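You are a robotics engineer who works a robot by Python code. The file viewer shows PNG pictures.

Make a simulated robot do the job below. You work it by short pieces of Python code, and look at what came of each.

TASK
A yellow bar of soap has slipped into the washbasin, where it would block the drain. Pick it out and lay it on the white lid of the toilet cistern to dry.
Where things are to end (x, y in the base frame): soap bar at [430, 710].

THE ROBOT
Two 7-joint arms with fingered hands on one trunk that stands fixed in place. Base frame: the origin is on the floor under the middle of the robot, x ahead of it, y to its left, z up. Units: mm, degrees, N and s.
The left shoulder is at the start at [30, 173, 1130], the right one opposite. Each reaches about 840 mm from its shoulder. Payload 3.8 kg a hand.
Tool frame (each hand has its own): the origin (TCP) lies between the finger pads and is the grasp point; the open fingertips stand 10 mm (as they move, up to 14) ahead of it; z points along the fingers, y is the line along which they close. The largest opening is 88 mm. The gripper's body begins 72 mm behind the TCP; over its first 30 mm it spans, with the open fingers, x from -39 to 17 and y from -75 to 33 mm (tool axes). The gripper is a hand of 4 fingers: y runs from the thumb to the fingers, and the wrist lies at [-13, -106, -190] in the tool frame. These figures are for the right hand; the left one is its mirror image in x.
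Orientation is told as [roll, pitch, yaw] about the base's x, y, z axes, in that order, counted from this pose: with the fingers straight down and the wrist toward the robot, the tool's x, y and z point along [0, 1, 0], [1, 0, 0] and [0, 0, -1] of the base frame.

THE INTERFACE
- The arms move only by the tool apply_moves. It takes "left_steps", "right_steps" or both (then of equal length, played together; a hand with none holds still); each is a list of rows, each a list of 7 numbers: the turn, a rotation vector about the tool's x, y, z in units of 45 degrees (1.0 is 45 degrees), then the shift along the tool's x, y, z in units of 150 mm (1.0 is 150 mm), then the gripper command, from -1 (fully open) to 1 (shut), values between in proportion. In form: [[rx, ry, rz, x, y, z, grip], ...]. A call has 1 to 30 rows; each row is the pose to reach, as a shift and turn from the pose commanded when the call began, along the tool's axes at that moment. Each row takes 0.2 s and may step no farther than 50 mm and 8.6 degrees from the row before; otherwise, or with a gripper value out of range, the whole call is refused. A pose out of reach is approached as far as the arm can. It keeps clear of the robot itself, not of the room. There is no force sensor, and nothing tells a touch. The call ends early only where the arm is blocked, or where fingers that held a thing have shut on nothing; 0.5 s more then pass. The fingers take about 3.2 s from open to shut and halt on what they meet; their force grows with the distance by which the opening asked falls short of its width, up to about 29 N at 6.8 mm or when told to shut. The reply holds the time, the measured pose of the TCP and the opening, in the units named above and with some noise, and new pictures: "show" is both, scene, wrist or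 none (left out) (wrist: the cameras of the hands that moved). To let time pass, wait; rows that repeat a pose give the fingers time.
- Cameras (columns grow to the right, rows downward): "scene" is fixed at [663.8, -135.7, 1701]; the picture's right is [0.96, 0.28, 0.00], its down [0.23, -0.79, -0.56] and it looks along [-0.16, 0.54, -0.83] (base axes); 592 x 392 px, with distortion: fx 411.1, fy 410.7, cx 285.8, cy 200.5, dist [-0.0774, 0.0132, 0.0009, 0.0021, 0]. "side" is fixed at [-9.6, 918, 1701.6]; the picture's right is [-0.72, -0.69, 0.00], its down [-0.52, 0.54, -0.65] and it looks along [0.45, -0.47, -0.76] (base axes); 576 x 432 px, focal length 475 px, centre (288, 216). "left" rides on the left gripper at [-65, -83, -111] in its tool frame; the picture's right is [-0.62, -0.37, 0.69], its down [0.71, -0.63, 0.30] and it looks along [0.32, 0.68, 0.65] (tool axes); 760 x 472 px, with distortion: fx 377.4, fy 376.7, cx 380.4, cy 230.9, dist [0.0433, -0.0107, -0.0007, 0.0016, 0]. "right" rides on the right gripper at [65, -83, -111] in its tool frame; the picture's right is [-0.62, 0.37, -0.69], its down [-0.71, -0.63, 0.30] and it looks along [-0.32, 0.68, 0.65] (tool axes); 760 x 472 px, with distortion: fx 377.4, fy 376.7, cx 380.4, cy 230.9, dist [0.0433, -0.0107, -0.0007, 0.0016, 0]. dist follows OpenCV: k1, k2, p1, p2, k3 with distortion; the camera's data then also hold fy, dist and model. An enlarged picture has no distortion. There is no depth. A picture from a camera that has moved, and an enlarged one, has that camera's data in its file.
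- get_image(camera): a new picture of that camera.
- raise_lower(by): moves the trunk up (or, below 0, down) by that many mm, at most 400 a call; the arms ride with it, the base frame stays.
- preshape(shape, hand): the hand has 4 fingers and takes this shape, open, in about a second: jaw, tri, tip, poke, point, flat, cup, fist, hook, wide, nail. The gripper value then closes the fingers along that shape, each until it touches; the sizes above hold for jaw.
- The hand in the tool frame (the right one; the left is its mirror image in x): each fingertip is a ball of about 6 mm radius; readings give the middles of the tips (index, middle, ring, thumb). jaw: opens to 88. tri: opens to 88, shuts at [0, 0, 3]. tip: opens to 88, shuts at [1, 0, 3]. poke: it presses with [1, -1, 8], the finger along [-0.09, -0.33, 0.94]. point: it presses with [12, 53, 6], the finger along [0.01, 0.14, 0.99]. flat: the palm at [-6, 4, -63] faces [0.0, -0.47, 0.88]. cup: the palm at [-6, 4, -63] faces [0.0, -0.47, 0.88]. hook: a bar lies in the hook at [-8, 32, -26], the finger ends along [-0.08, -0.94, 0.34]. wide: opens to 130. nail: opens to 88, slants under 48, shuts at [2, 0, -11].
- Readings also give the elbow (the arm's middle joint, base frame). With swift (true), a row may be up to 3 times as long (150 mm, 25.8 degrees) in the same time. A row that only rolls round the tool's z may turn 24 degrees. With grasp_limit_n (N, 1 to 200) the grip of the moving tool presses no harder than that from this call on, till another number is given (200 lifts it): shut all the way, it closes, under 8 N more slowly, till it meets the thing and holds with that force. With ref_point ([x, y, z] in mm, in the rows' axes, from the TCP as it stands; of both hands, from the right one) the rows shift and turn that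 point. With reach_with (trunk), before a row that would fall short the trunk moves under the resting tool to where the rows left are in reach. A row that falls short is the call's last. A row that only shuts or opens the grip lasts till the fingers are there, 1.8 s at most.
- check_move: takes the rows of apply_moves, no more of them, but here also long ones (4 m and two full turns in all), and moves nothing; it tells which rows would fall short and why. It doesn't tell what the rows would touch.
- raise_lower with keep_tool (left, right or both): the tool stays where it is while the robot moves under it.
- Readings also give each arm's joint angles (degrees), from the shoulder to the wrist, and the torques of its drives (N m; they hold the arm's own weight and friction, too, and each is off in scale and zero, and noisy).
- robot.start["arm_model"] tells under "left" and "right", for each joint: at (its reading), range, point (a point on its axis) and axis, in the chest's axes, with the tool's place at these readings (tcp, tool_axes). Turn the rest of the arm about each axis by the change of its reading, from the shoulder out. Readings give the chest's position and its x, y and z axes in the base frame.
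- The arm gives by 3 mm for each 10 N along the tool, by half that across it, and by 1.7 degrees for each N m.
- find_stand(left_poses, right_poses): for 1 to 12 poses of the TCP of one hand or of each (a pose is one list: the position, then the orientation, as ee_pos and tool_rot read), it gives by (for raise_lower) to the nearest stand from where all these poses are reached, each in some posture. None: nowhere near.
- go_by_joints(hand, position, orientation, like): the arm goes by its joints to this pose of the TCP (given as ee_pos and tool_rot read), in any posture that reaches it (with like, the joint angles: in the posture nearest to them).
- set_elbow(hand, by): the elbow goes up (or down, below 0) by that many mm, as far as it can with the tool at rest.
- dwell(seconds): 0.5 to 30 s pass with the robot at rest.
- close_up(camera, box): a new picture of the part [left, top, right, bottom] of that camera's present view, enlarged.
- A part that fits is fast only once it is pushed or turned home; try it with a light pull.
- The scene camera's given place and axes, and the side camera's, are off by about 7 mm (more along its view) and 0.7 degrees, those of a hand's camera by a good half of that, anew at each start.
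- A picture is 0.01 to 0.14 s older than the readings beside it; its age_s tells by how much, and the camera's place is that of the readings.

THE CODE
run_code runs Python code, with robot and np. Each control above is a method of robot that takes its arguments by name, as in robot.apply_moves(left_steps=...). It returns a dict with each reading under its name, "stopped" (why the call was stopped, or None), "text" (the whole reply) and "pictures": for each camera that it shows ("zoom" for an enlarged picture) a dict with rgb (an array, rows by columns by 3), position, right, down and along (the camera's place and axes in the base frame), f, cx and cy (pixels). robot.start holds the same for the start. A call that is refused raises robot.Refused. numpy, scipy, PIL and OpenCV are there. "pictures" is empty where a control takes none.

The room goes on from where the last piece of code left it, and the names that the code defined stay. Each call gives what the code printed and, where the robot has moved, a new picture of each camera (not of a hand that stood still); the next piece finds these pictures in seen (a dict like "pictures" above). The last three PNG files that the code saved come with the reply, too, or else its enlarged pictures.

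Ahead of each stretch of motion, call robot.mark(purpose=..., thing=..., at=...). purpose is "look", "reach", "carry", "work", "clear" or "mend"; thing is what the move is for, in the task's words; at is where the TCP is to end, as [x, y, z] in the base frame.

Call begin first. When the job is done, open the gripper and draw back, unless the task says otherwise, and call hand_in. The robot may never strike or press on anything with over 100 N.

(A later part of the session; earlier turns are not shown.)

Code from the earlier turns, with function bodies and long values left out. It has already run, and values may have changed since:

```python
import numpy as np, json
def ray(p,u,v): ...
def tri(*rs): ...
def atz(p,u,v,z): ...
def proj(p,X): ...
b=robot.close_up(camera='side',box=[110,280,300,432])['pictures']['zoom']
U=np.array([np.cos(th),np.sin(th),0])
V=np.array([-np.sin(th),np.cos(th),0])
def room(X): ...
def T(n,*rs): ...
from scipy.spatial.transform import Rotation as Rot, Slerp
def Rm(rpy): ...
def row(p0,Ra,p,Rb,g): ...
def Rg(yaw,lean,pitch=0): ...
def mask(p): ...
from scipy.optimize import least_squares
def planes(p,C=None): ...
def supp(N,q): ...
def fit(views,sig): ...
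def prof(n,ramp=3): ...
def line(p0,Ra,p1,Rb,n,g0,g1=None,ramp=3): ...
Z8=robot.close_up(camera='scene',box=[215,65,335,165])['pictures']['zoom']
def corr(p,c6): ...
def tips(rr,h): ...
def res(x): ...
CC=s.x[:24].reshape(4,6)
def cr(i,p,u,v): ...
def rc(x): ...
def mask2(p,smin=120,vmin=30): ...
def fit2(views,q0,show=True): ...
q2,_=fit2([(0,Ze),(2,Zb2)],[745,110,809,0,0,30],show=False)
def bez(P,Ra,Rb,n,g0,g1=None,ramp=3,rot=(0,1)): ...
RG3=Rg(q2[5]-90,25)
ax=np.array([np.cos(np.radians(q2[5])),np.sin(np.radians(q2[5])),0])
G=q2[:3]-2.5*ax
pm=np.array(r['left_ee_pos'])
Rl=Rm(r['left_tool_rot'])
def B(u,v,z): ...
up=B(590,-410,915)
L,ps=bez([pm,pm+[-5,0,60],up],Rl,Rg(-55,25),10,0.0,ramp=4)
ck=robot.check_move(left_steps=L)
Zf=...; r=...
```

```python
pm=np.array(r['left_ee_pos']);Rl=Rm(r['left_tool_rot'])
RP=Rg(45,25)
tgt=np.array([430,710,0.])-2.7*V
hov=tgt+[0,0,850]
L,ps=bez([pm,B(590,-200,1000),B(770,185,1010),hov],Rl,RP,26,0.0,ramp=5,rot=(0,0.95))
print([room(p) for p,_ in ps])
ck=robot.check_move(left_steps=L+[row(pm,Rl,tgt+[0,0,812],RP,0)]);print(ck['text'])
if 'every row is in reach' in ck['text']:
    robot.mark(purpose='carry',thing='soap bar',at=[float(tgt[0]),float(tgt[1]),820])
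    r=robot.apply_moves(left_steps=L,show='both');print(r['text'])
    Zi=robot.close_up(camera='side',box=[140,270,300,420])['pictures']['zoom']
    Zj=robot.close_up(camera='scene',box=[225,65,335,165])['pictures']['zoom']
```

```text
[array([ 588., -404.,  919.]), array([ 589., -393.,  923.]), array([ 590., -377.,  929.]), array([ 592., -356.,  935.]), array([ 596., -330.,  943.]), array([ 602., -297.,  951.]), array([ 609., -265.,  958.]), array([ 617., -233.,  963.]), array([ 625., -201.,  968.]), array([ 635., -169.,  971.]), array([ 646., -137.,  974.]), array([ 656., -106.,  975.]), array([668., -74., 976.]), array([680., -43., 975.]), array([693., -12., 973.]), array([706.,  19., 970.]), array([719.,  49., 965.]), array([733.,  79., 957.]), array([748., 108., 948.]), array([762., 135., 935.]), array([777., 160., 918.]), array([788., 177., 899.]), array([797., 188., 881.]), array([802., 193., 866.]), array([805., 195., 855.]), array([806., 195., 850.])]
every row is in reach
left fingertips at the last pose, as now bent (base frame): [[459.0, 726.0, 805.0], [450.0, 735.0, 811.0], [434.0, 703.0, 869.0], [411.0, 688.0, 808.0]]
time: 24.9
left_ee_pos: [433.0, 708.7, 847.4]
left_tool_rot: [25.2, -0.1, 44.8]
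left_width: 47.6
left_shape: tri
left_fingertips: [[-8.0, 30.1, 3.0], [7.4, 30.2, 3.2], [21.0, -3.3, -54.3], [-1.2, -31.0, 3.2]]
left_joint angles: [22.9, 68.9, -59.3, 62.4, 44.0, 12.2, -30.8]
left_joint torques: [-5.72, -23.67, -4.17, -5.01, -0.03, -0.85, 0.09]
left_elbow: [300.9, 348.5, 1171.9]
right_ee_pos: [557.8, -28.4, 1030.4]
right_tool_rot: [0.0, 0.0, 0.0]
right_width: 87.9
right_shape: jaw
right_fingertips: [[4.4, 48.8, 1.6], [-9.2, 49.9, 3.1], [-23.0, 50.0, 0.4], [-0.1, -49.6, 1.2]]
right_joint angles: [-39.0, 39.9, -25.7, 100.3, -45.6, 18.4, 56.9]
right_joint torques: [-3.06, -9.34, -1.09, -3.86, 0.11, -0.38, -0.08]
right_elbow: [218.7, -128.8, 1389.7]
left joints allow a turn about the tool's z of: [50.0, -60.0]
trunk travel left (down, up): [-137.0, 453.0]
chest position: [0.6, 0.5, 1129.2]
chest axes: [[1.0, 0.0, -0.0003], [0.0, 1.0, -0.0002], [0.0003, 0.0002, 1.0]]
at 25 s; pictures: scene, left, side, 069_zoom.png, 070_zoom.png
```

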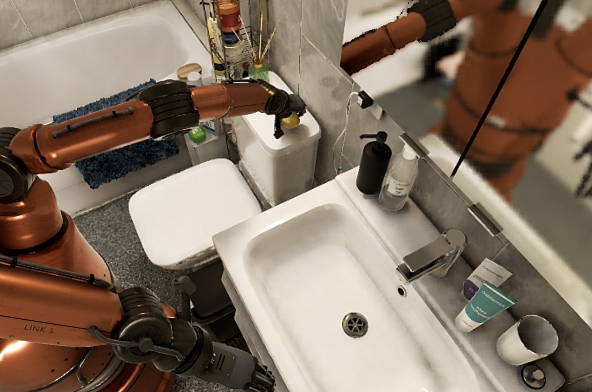

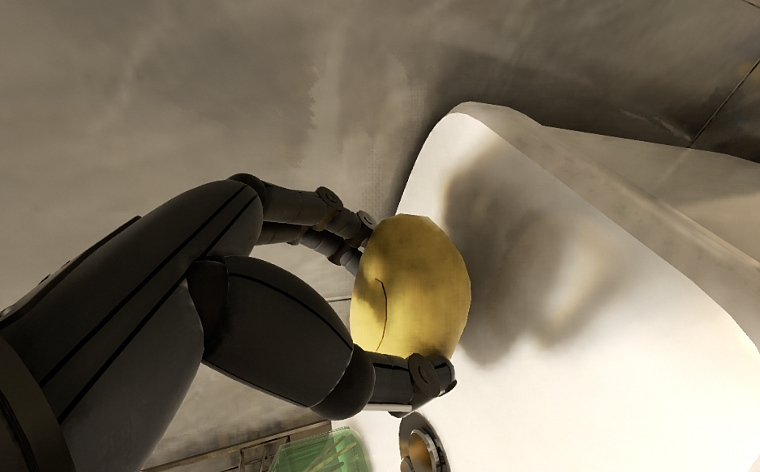

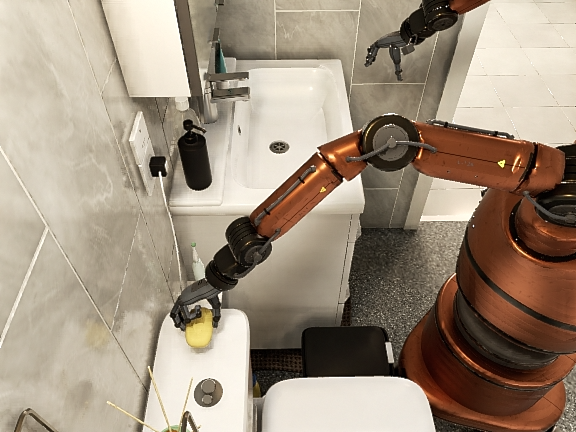

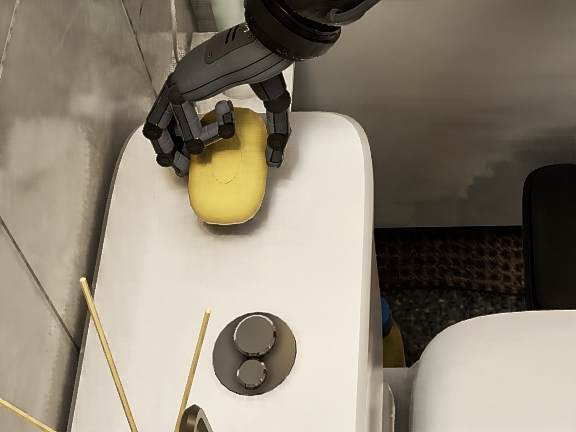

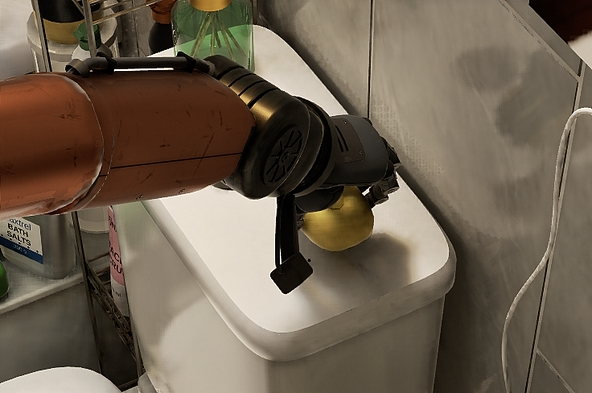

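```python
Lh=corr(r['pictures']['left'],CC[3])
Zk=robot.close_up(camera='left',box=[370,392,490,472])['pictures']['zoom']
Zl=robot.close_up(camera='left',box=[280,190,540,440])['pictures']['zoom']
for z in (796,800,804,808):
    print(z,'L',[room(atz(Lh,*q,z))[:2] for q in [(520,151),(600,211),(680,273)]],'scene',[room(atz(corr(Z8,CC[0]),*q,z))[:2] for q in [(350,318),(390,303),(430,285)]],'side',room(atz(corr(b,CC[1]),290,83,z))[:2])
pts=[(1,Zi,[(213,353),(297,352),(254,312),(254,395),(224,325),(285,325),(225,383),(284,383)]),
(0,Z8,[(220,165),(287,166),(253,142),(253,191)]),
(3,r['pictures']['left'],[(399,435),(402,418),(412,412),(428,421),(441,443),(450,468)])]
s2=least_squares(rc,[331,776,802,30]);print(s2.x.round(1),np.round(s2.fun,1))
for X in tips(r,'left'): print(X.round(1),proj(corr(Zi,CC[1]),X).round(0),proj(corr(Zj,CC[0]),X).round(0))
T('soap',cr(1,Zi,228,166),cr(0,Zj,333,214))
```

```text
796 L [array([828., 132.]), array([786., 132.]), array([757., 133.])] scene [array([774., 138.]), array([808., 136.]), array([845., 137.])] side [805. 132.]
800 L [array([825., 131.]), array([784., 131.]), array([755., 131.])] scene [array([772., 135.]), array([806., 133.]), array([843., 134.])] side [805. 135.]
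804 L [array([821., 129.]), array([782., 129.]), array([754., 129.])] scene [array([771., 132.]), array([805., 130.]), array([840., 131.])] side [804. 137.]
808 L [array([818., 128.]), array([780., 127.]), array([753., 128.])] scene [array([769., 129.]), array([803., 127.]), array([838., 128.])] side [803. 139.]
[331.1 775.4 799.4  27.8] [-0.2 -0.1  0.4 -0.8  1.8 -1.5 -1.9  0.7 -0.5  0.2  4.  -2.5 -0.7 -1.  -1.7  0.3  1.2  2.3]
[458.6 725.7 841.3] [185. 152.] [370. 203.]
[448.8 735.7 847.7] [181. 166.] [361. 186.]
[433.5 703.4 905.5] [220. 107.] [331. 153.]
[410.8 687.1 843.9] [272. 158.] [296. 224.]
soap [432.3 710.8 836.7] [1.1, 1.1] room [808. 197. 837.]
at 25 s; pictures: 072_zoom.png, 073_zoom.png
```

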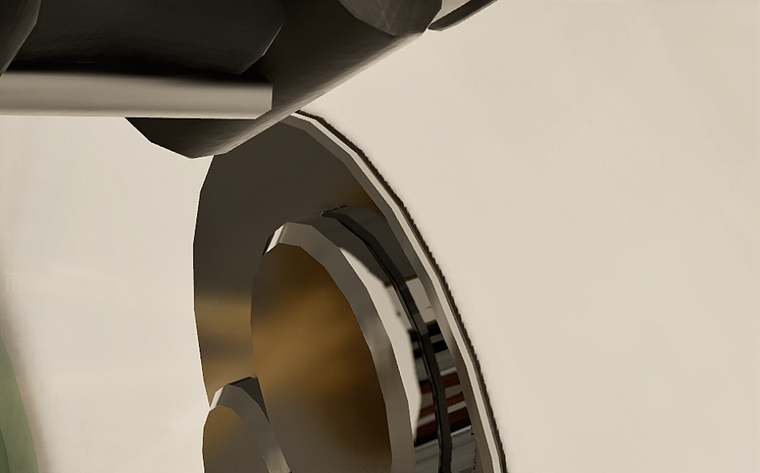

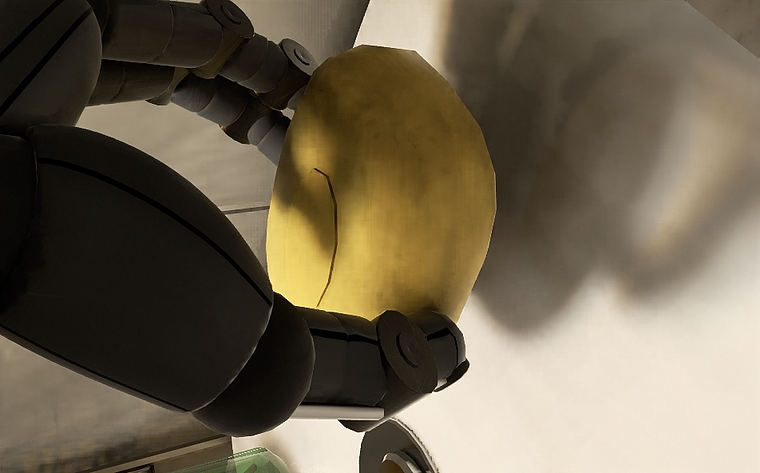

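```python
pm=np.array(r['left_ee_pos']);Rl=Rm(r['left_tool_rot'])
P=tgt+[0,0,816]
L=line(pm,Rl,P,Rl,5,0.0,ramp=2)
robot.mark(purpose='carry',thing='soap bar',at=[float(x) for x in P])
r=robot.apply_moves(left_steps=L);print(r['text'])
Zm=robot.close_up(camera='left',box=[280,190,540,440])['pictures']['zoom']
Zn=robot.close_up(camera='scene',box=[255,95,325,155])['pictures']['zoom']
```

```text
time: 26.2
left_ee_pos: [432.1, 709.8, 818.1]
left_tool_rot: [25.2, -0.1, 44.8]
left_width: 47.5
left_shape: tri
left_fingertips: [[-8.0, 30.1, 3.0], [7.4, 30.2, 3.2], [21.0, -3.3, -54.3], [-1.4, -31.4, 1.8]]
left_joint angles: [24.9, 72.2, -58.0, 60.2, 44.3, 10.3, -29.9]
left_joint torques: [-5.05, -23.53, -4.29, -4.24, -0.05, -0.77, 0.08]
left_elbow: [299.2, 351.7, 1151.2]
right_ee_pos: [557.8, -28.4, 1030.4]
right_tool_rot: [0.0, 0.0, 0.0]
right_width: 87.9
right_shape: jaw
right_fingertips: [[4.4, 48.8, 1.6], [-9.2, 49.9, 3.1], [-23.0, 50.0, 0.4], [-0.1, -49.6, 1.2]]
right_joint angles: [-39.0, 39.9, -25.7, 100.3, -45.6, 18.4, 56.9]
right_joint torques: [-3.01, -8.96, -0.9, -3.65, 0.09, -0.37, -0.07]
right_elbow: [218.7, -128.8, 1389.7]
left joints allow a turn about the tool's z of: [50.0, -50.0]
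trunk travel left (down, up): [-137.0, 453.0]
chest position: [0.6, 0.5, 1129.2]
chest axes: [[1.0, 0.0, -0.0004], [0.0, 1.0, -0.0002], [0.0004, 0.0002, 1.0]]
at 26 s; pictures: scene, left, side, 075_zoom.png, 076_zoom.png
```

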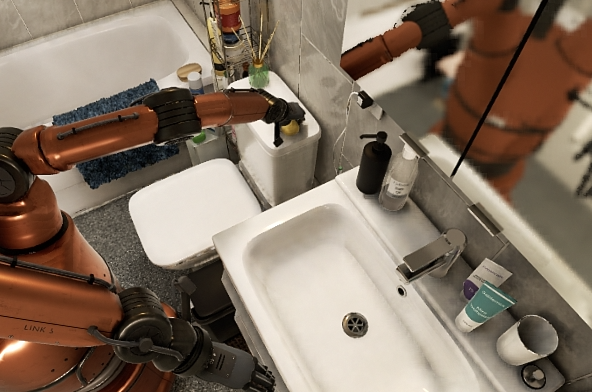

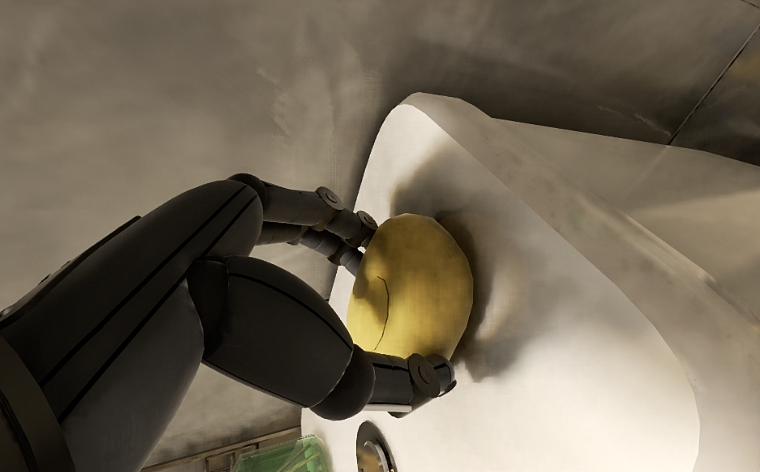

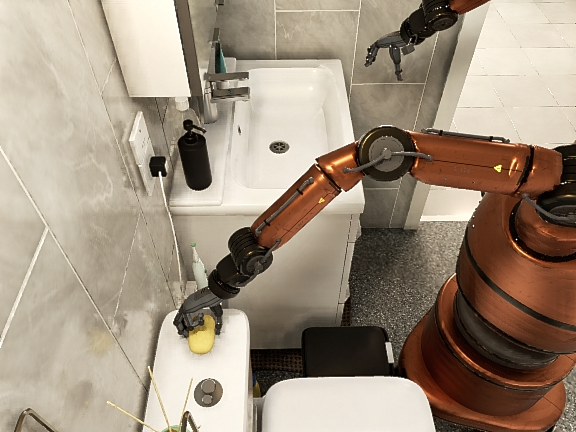

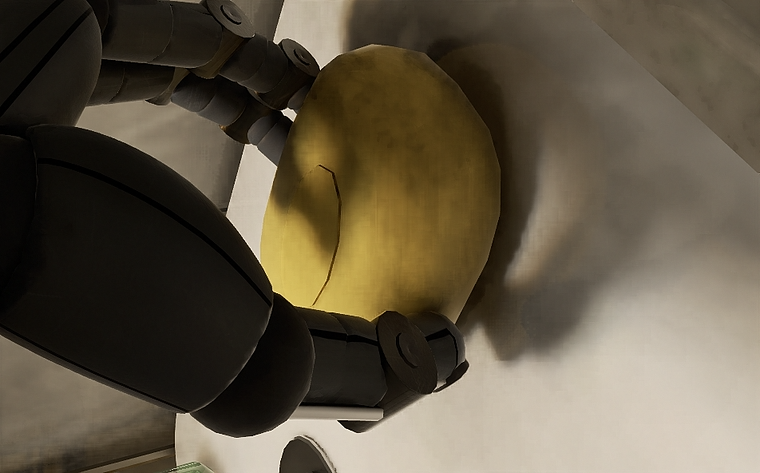

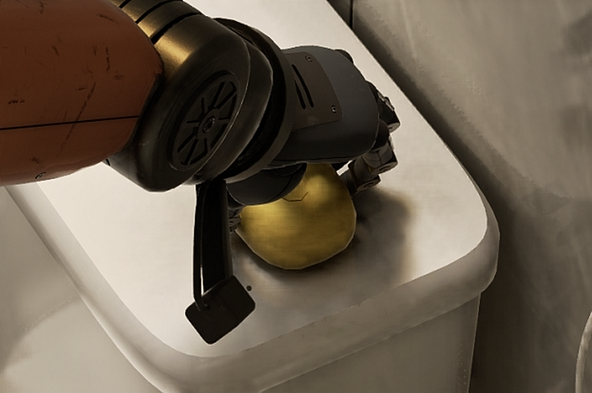

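```python
pm=np.array(r['left_ee_pos']);Rl=Rm(r['left_tool_rot'])
back=B(720,140,980)
L,ps=bez([pm,pm+[0,0,70]-15*V,pm+[0,0,130]-30*V,back],Rl,Rl,9,-0.75,-1,ramp=3)
L=[[0,0,0,0,0,0,-0.75]]+L
print([room(p) for p,_ in ps])
ck=robot.check_move(left_steps=L);print(ck['text'])
if 'every row is in reach' in ck['text']:
    robot.mark(purpose='clear',thing='soap bar',at=[float(x) for x in back])
    r=robot.apply_moves(left_steps=L,show='both');print(r['text'])
    Zo=robot.close_up(camera='side',box=[160,300,260,375])['pictures']['zoom']
    Zp=robot.close_up(camera='scene',box=[255,95,325,155])['pictures']['zoom']
    print(fit2([(1,Zo),(0,Zp)],[430,710,814,0,0,135],show=False))
```

```text
[array([807., 195., 827.]), array([807., 191., 844.]), array([806., 185., 869.]), array([800., 176., 902.]), array([787., 166., 932.]), array([764., 155., 957.]), array([743., 147., 970.]), array([728., 142., 977.]), array([720., 140., 980.])]
every row is in reach
left fingertips at the last pose, as now bent (base frame): [[435.0, 624.0, 974.0], [426.0, 634.0, 979.0], [410.0, 601.0, 1037.0], [389.0, 585.0, 977.0]]
time: 29.5
left_ee_pos: [410.1, 608.1, 978.0]
left_tool_rot: [24.9, -0.1, 44.9]
left_width: 82.2
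left_shape: tri
left_fingertips: [[-7.6, 48.8, 3.8], [7.1, 50.1, 2.4], [21.0, -5.9, -46.2], [0.4, -50.1, 1.2]]
left_joint angles: [-6.0, 50.0, -71.6, 95.2, 40.8, 9.6, -34.1]
left_joint torques: [-4.41, -14.91, -4.55, -5.86, 0.0, -0.55, 0.12]
left_elbow: [285.2, 248.6, 1314.7]
right_ee_pos: [557.8, -28.5, 1030.4]
right_tool_rot: [0.0, 0.0, 0.0]
right_width: 87.9
right_shape: jaw
right_fingertips: [[4.4, 48.8, 1.6], [-9.2, 49.9, 3.1], [-23.0, 50.0, 0.4], [-0.1, -49.6, 1.2]]
right_joint angles: [-38.9, 39.9, -25.7, 100.3, -45.6, 18.4, 56.9]
right_joint torques: [-3.05, -9.33, -1.03, -3.59, 0.1, -0.33, -0.08]
right_elbow: [218.7, -128.8, 1389.7]
left joints allow a turn about the tool's z of: [100.0, -110.0]
trunk travel left (down, up): [-137.0, 453.0]
chest position: [0.5, 0.5, 1129.1]
chest axes: [[1.0, 0.0, -0.0003], [0.0, 1.0, -0.0002], [0.0003, 0.0002, 1.0]]
(array([427.6, 710.4, 813.4,   2. ,   0.1, 135.6]), np.float64(0.3795645099997562))
at 30 s; pictures: scene, left, side, 080_zoom.png, 081_zoom.png
```

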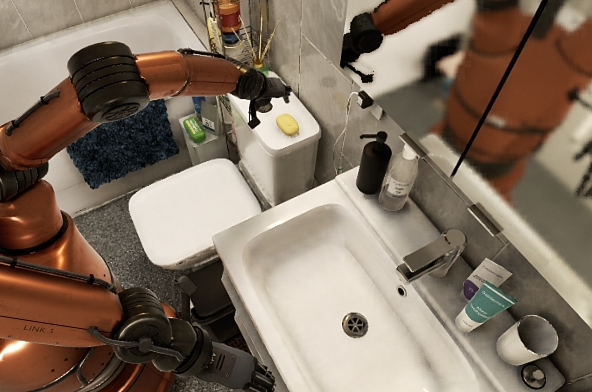

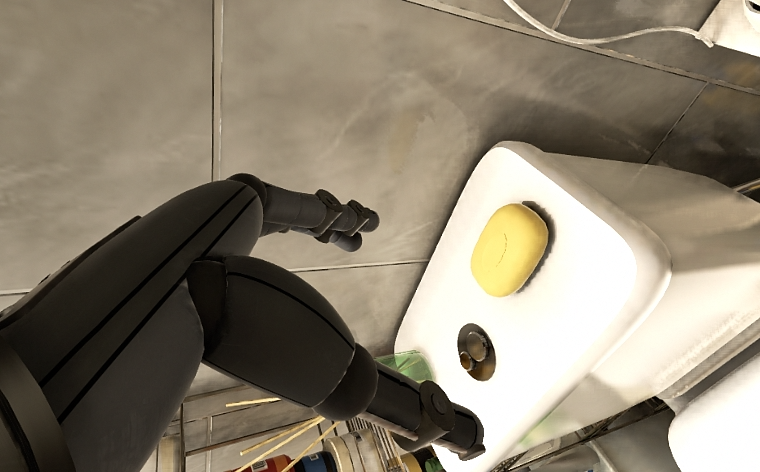

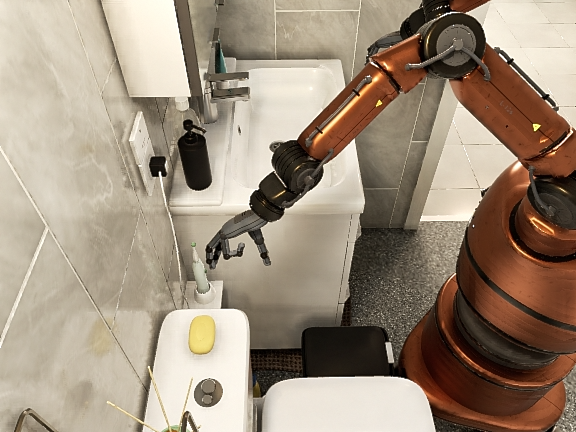

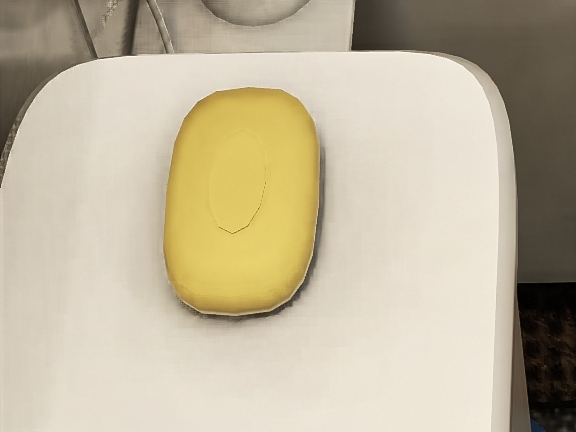

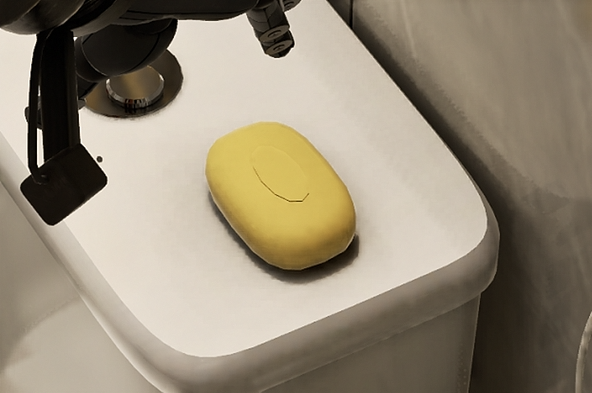

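Request:
hand_in()

```text
Handed in.
```

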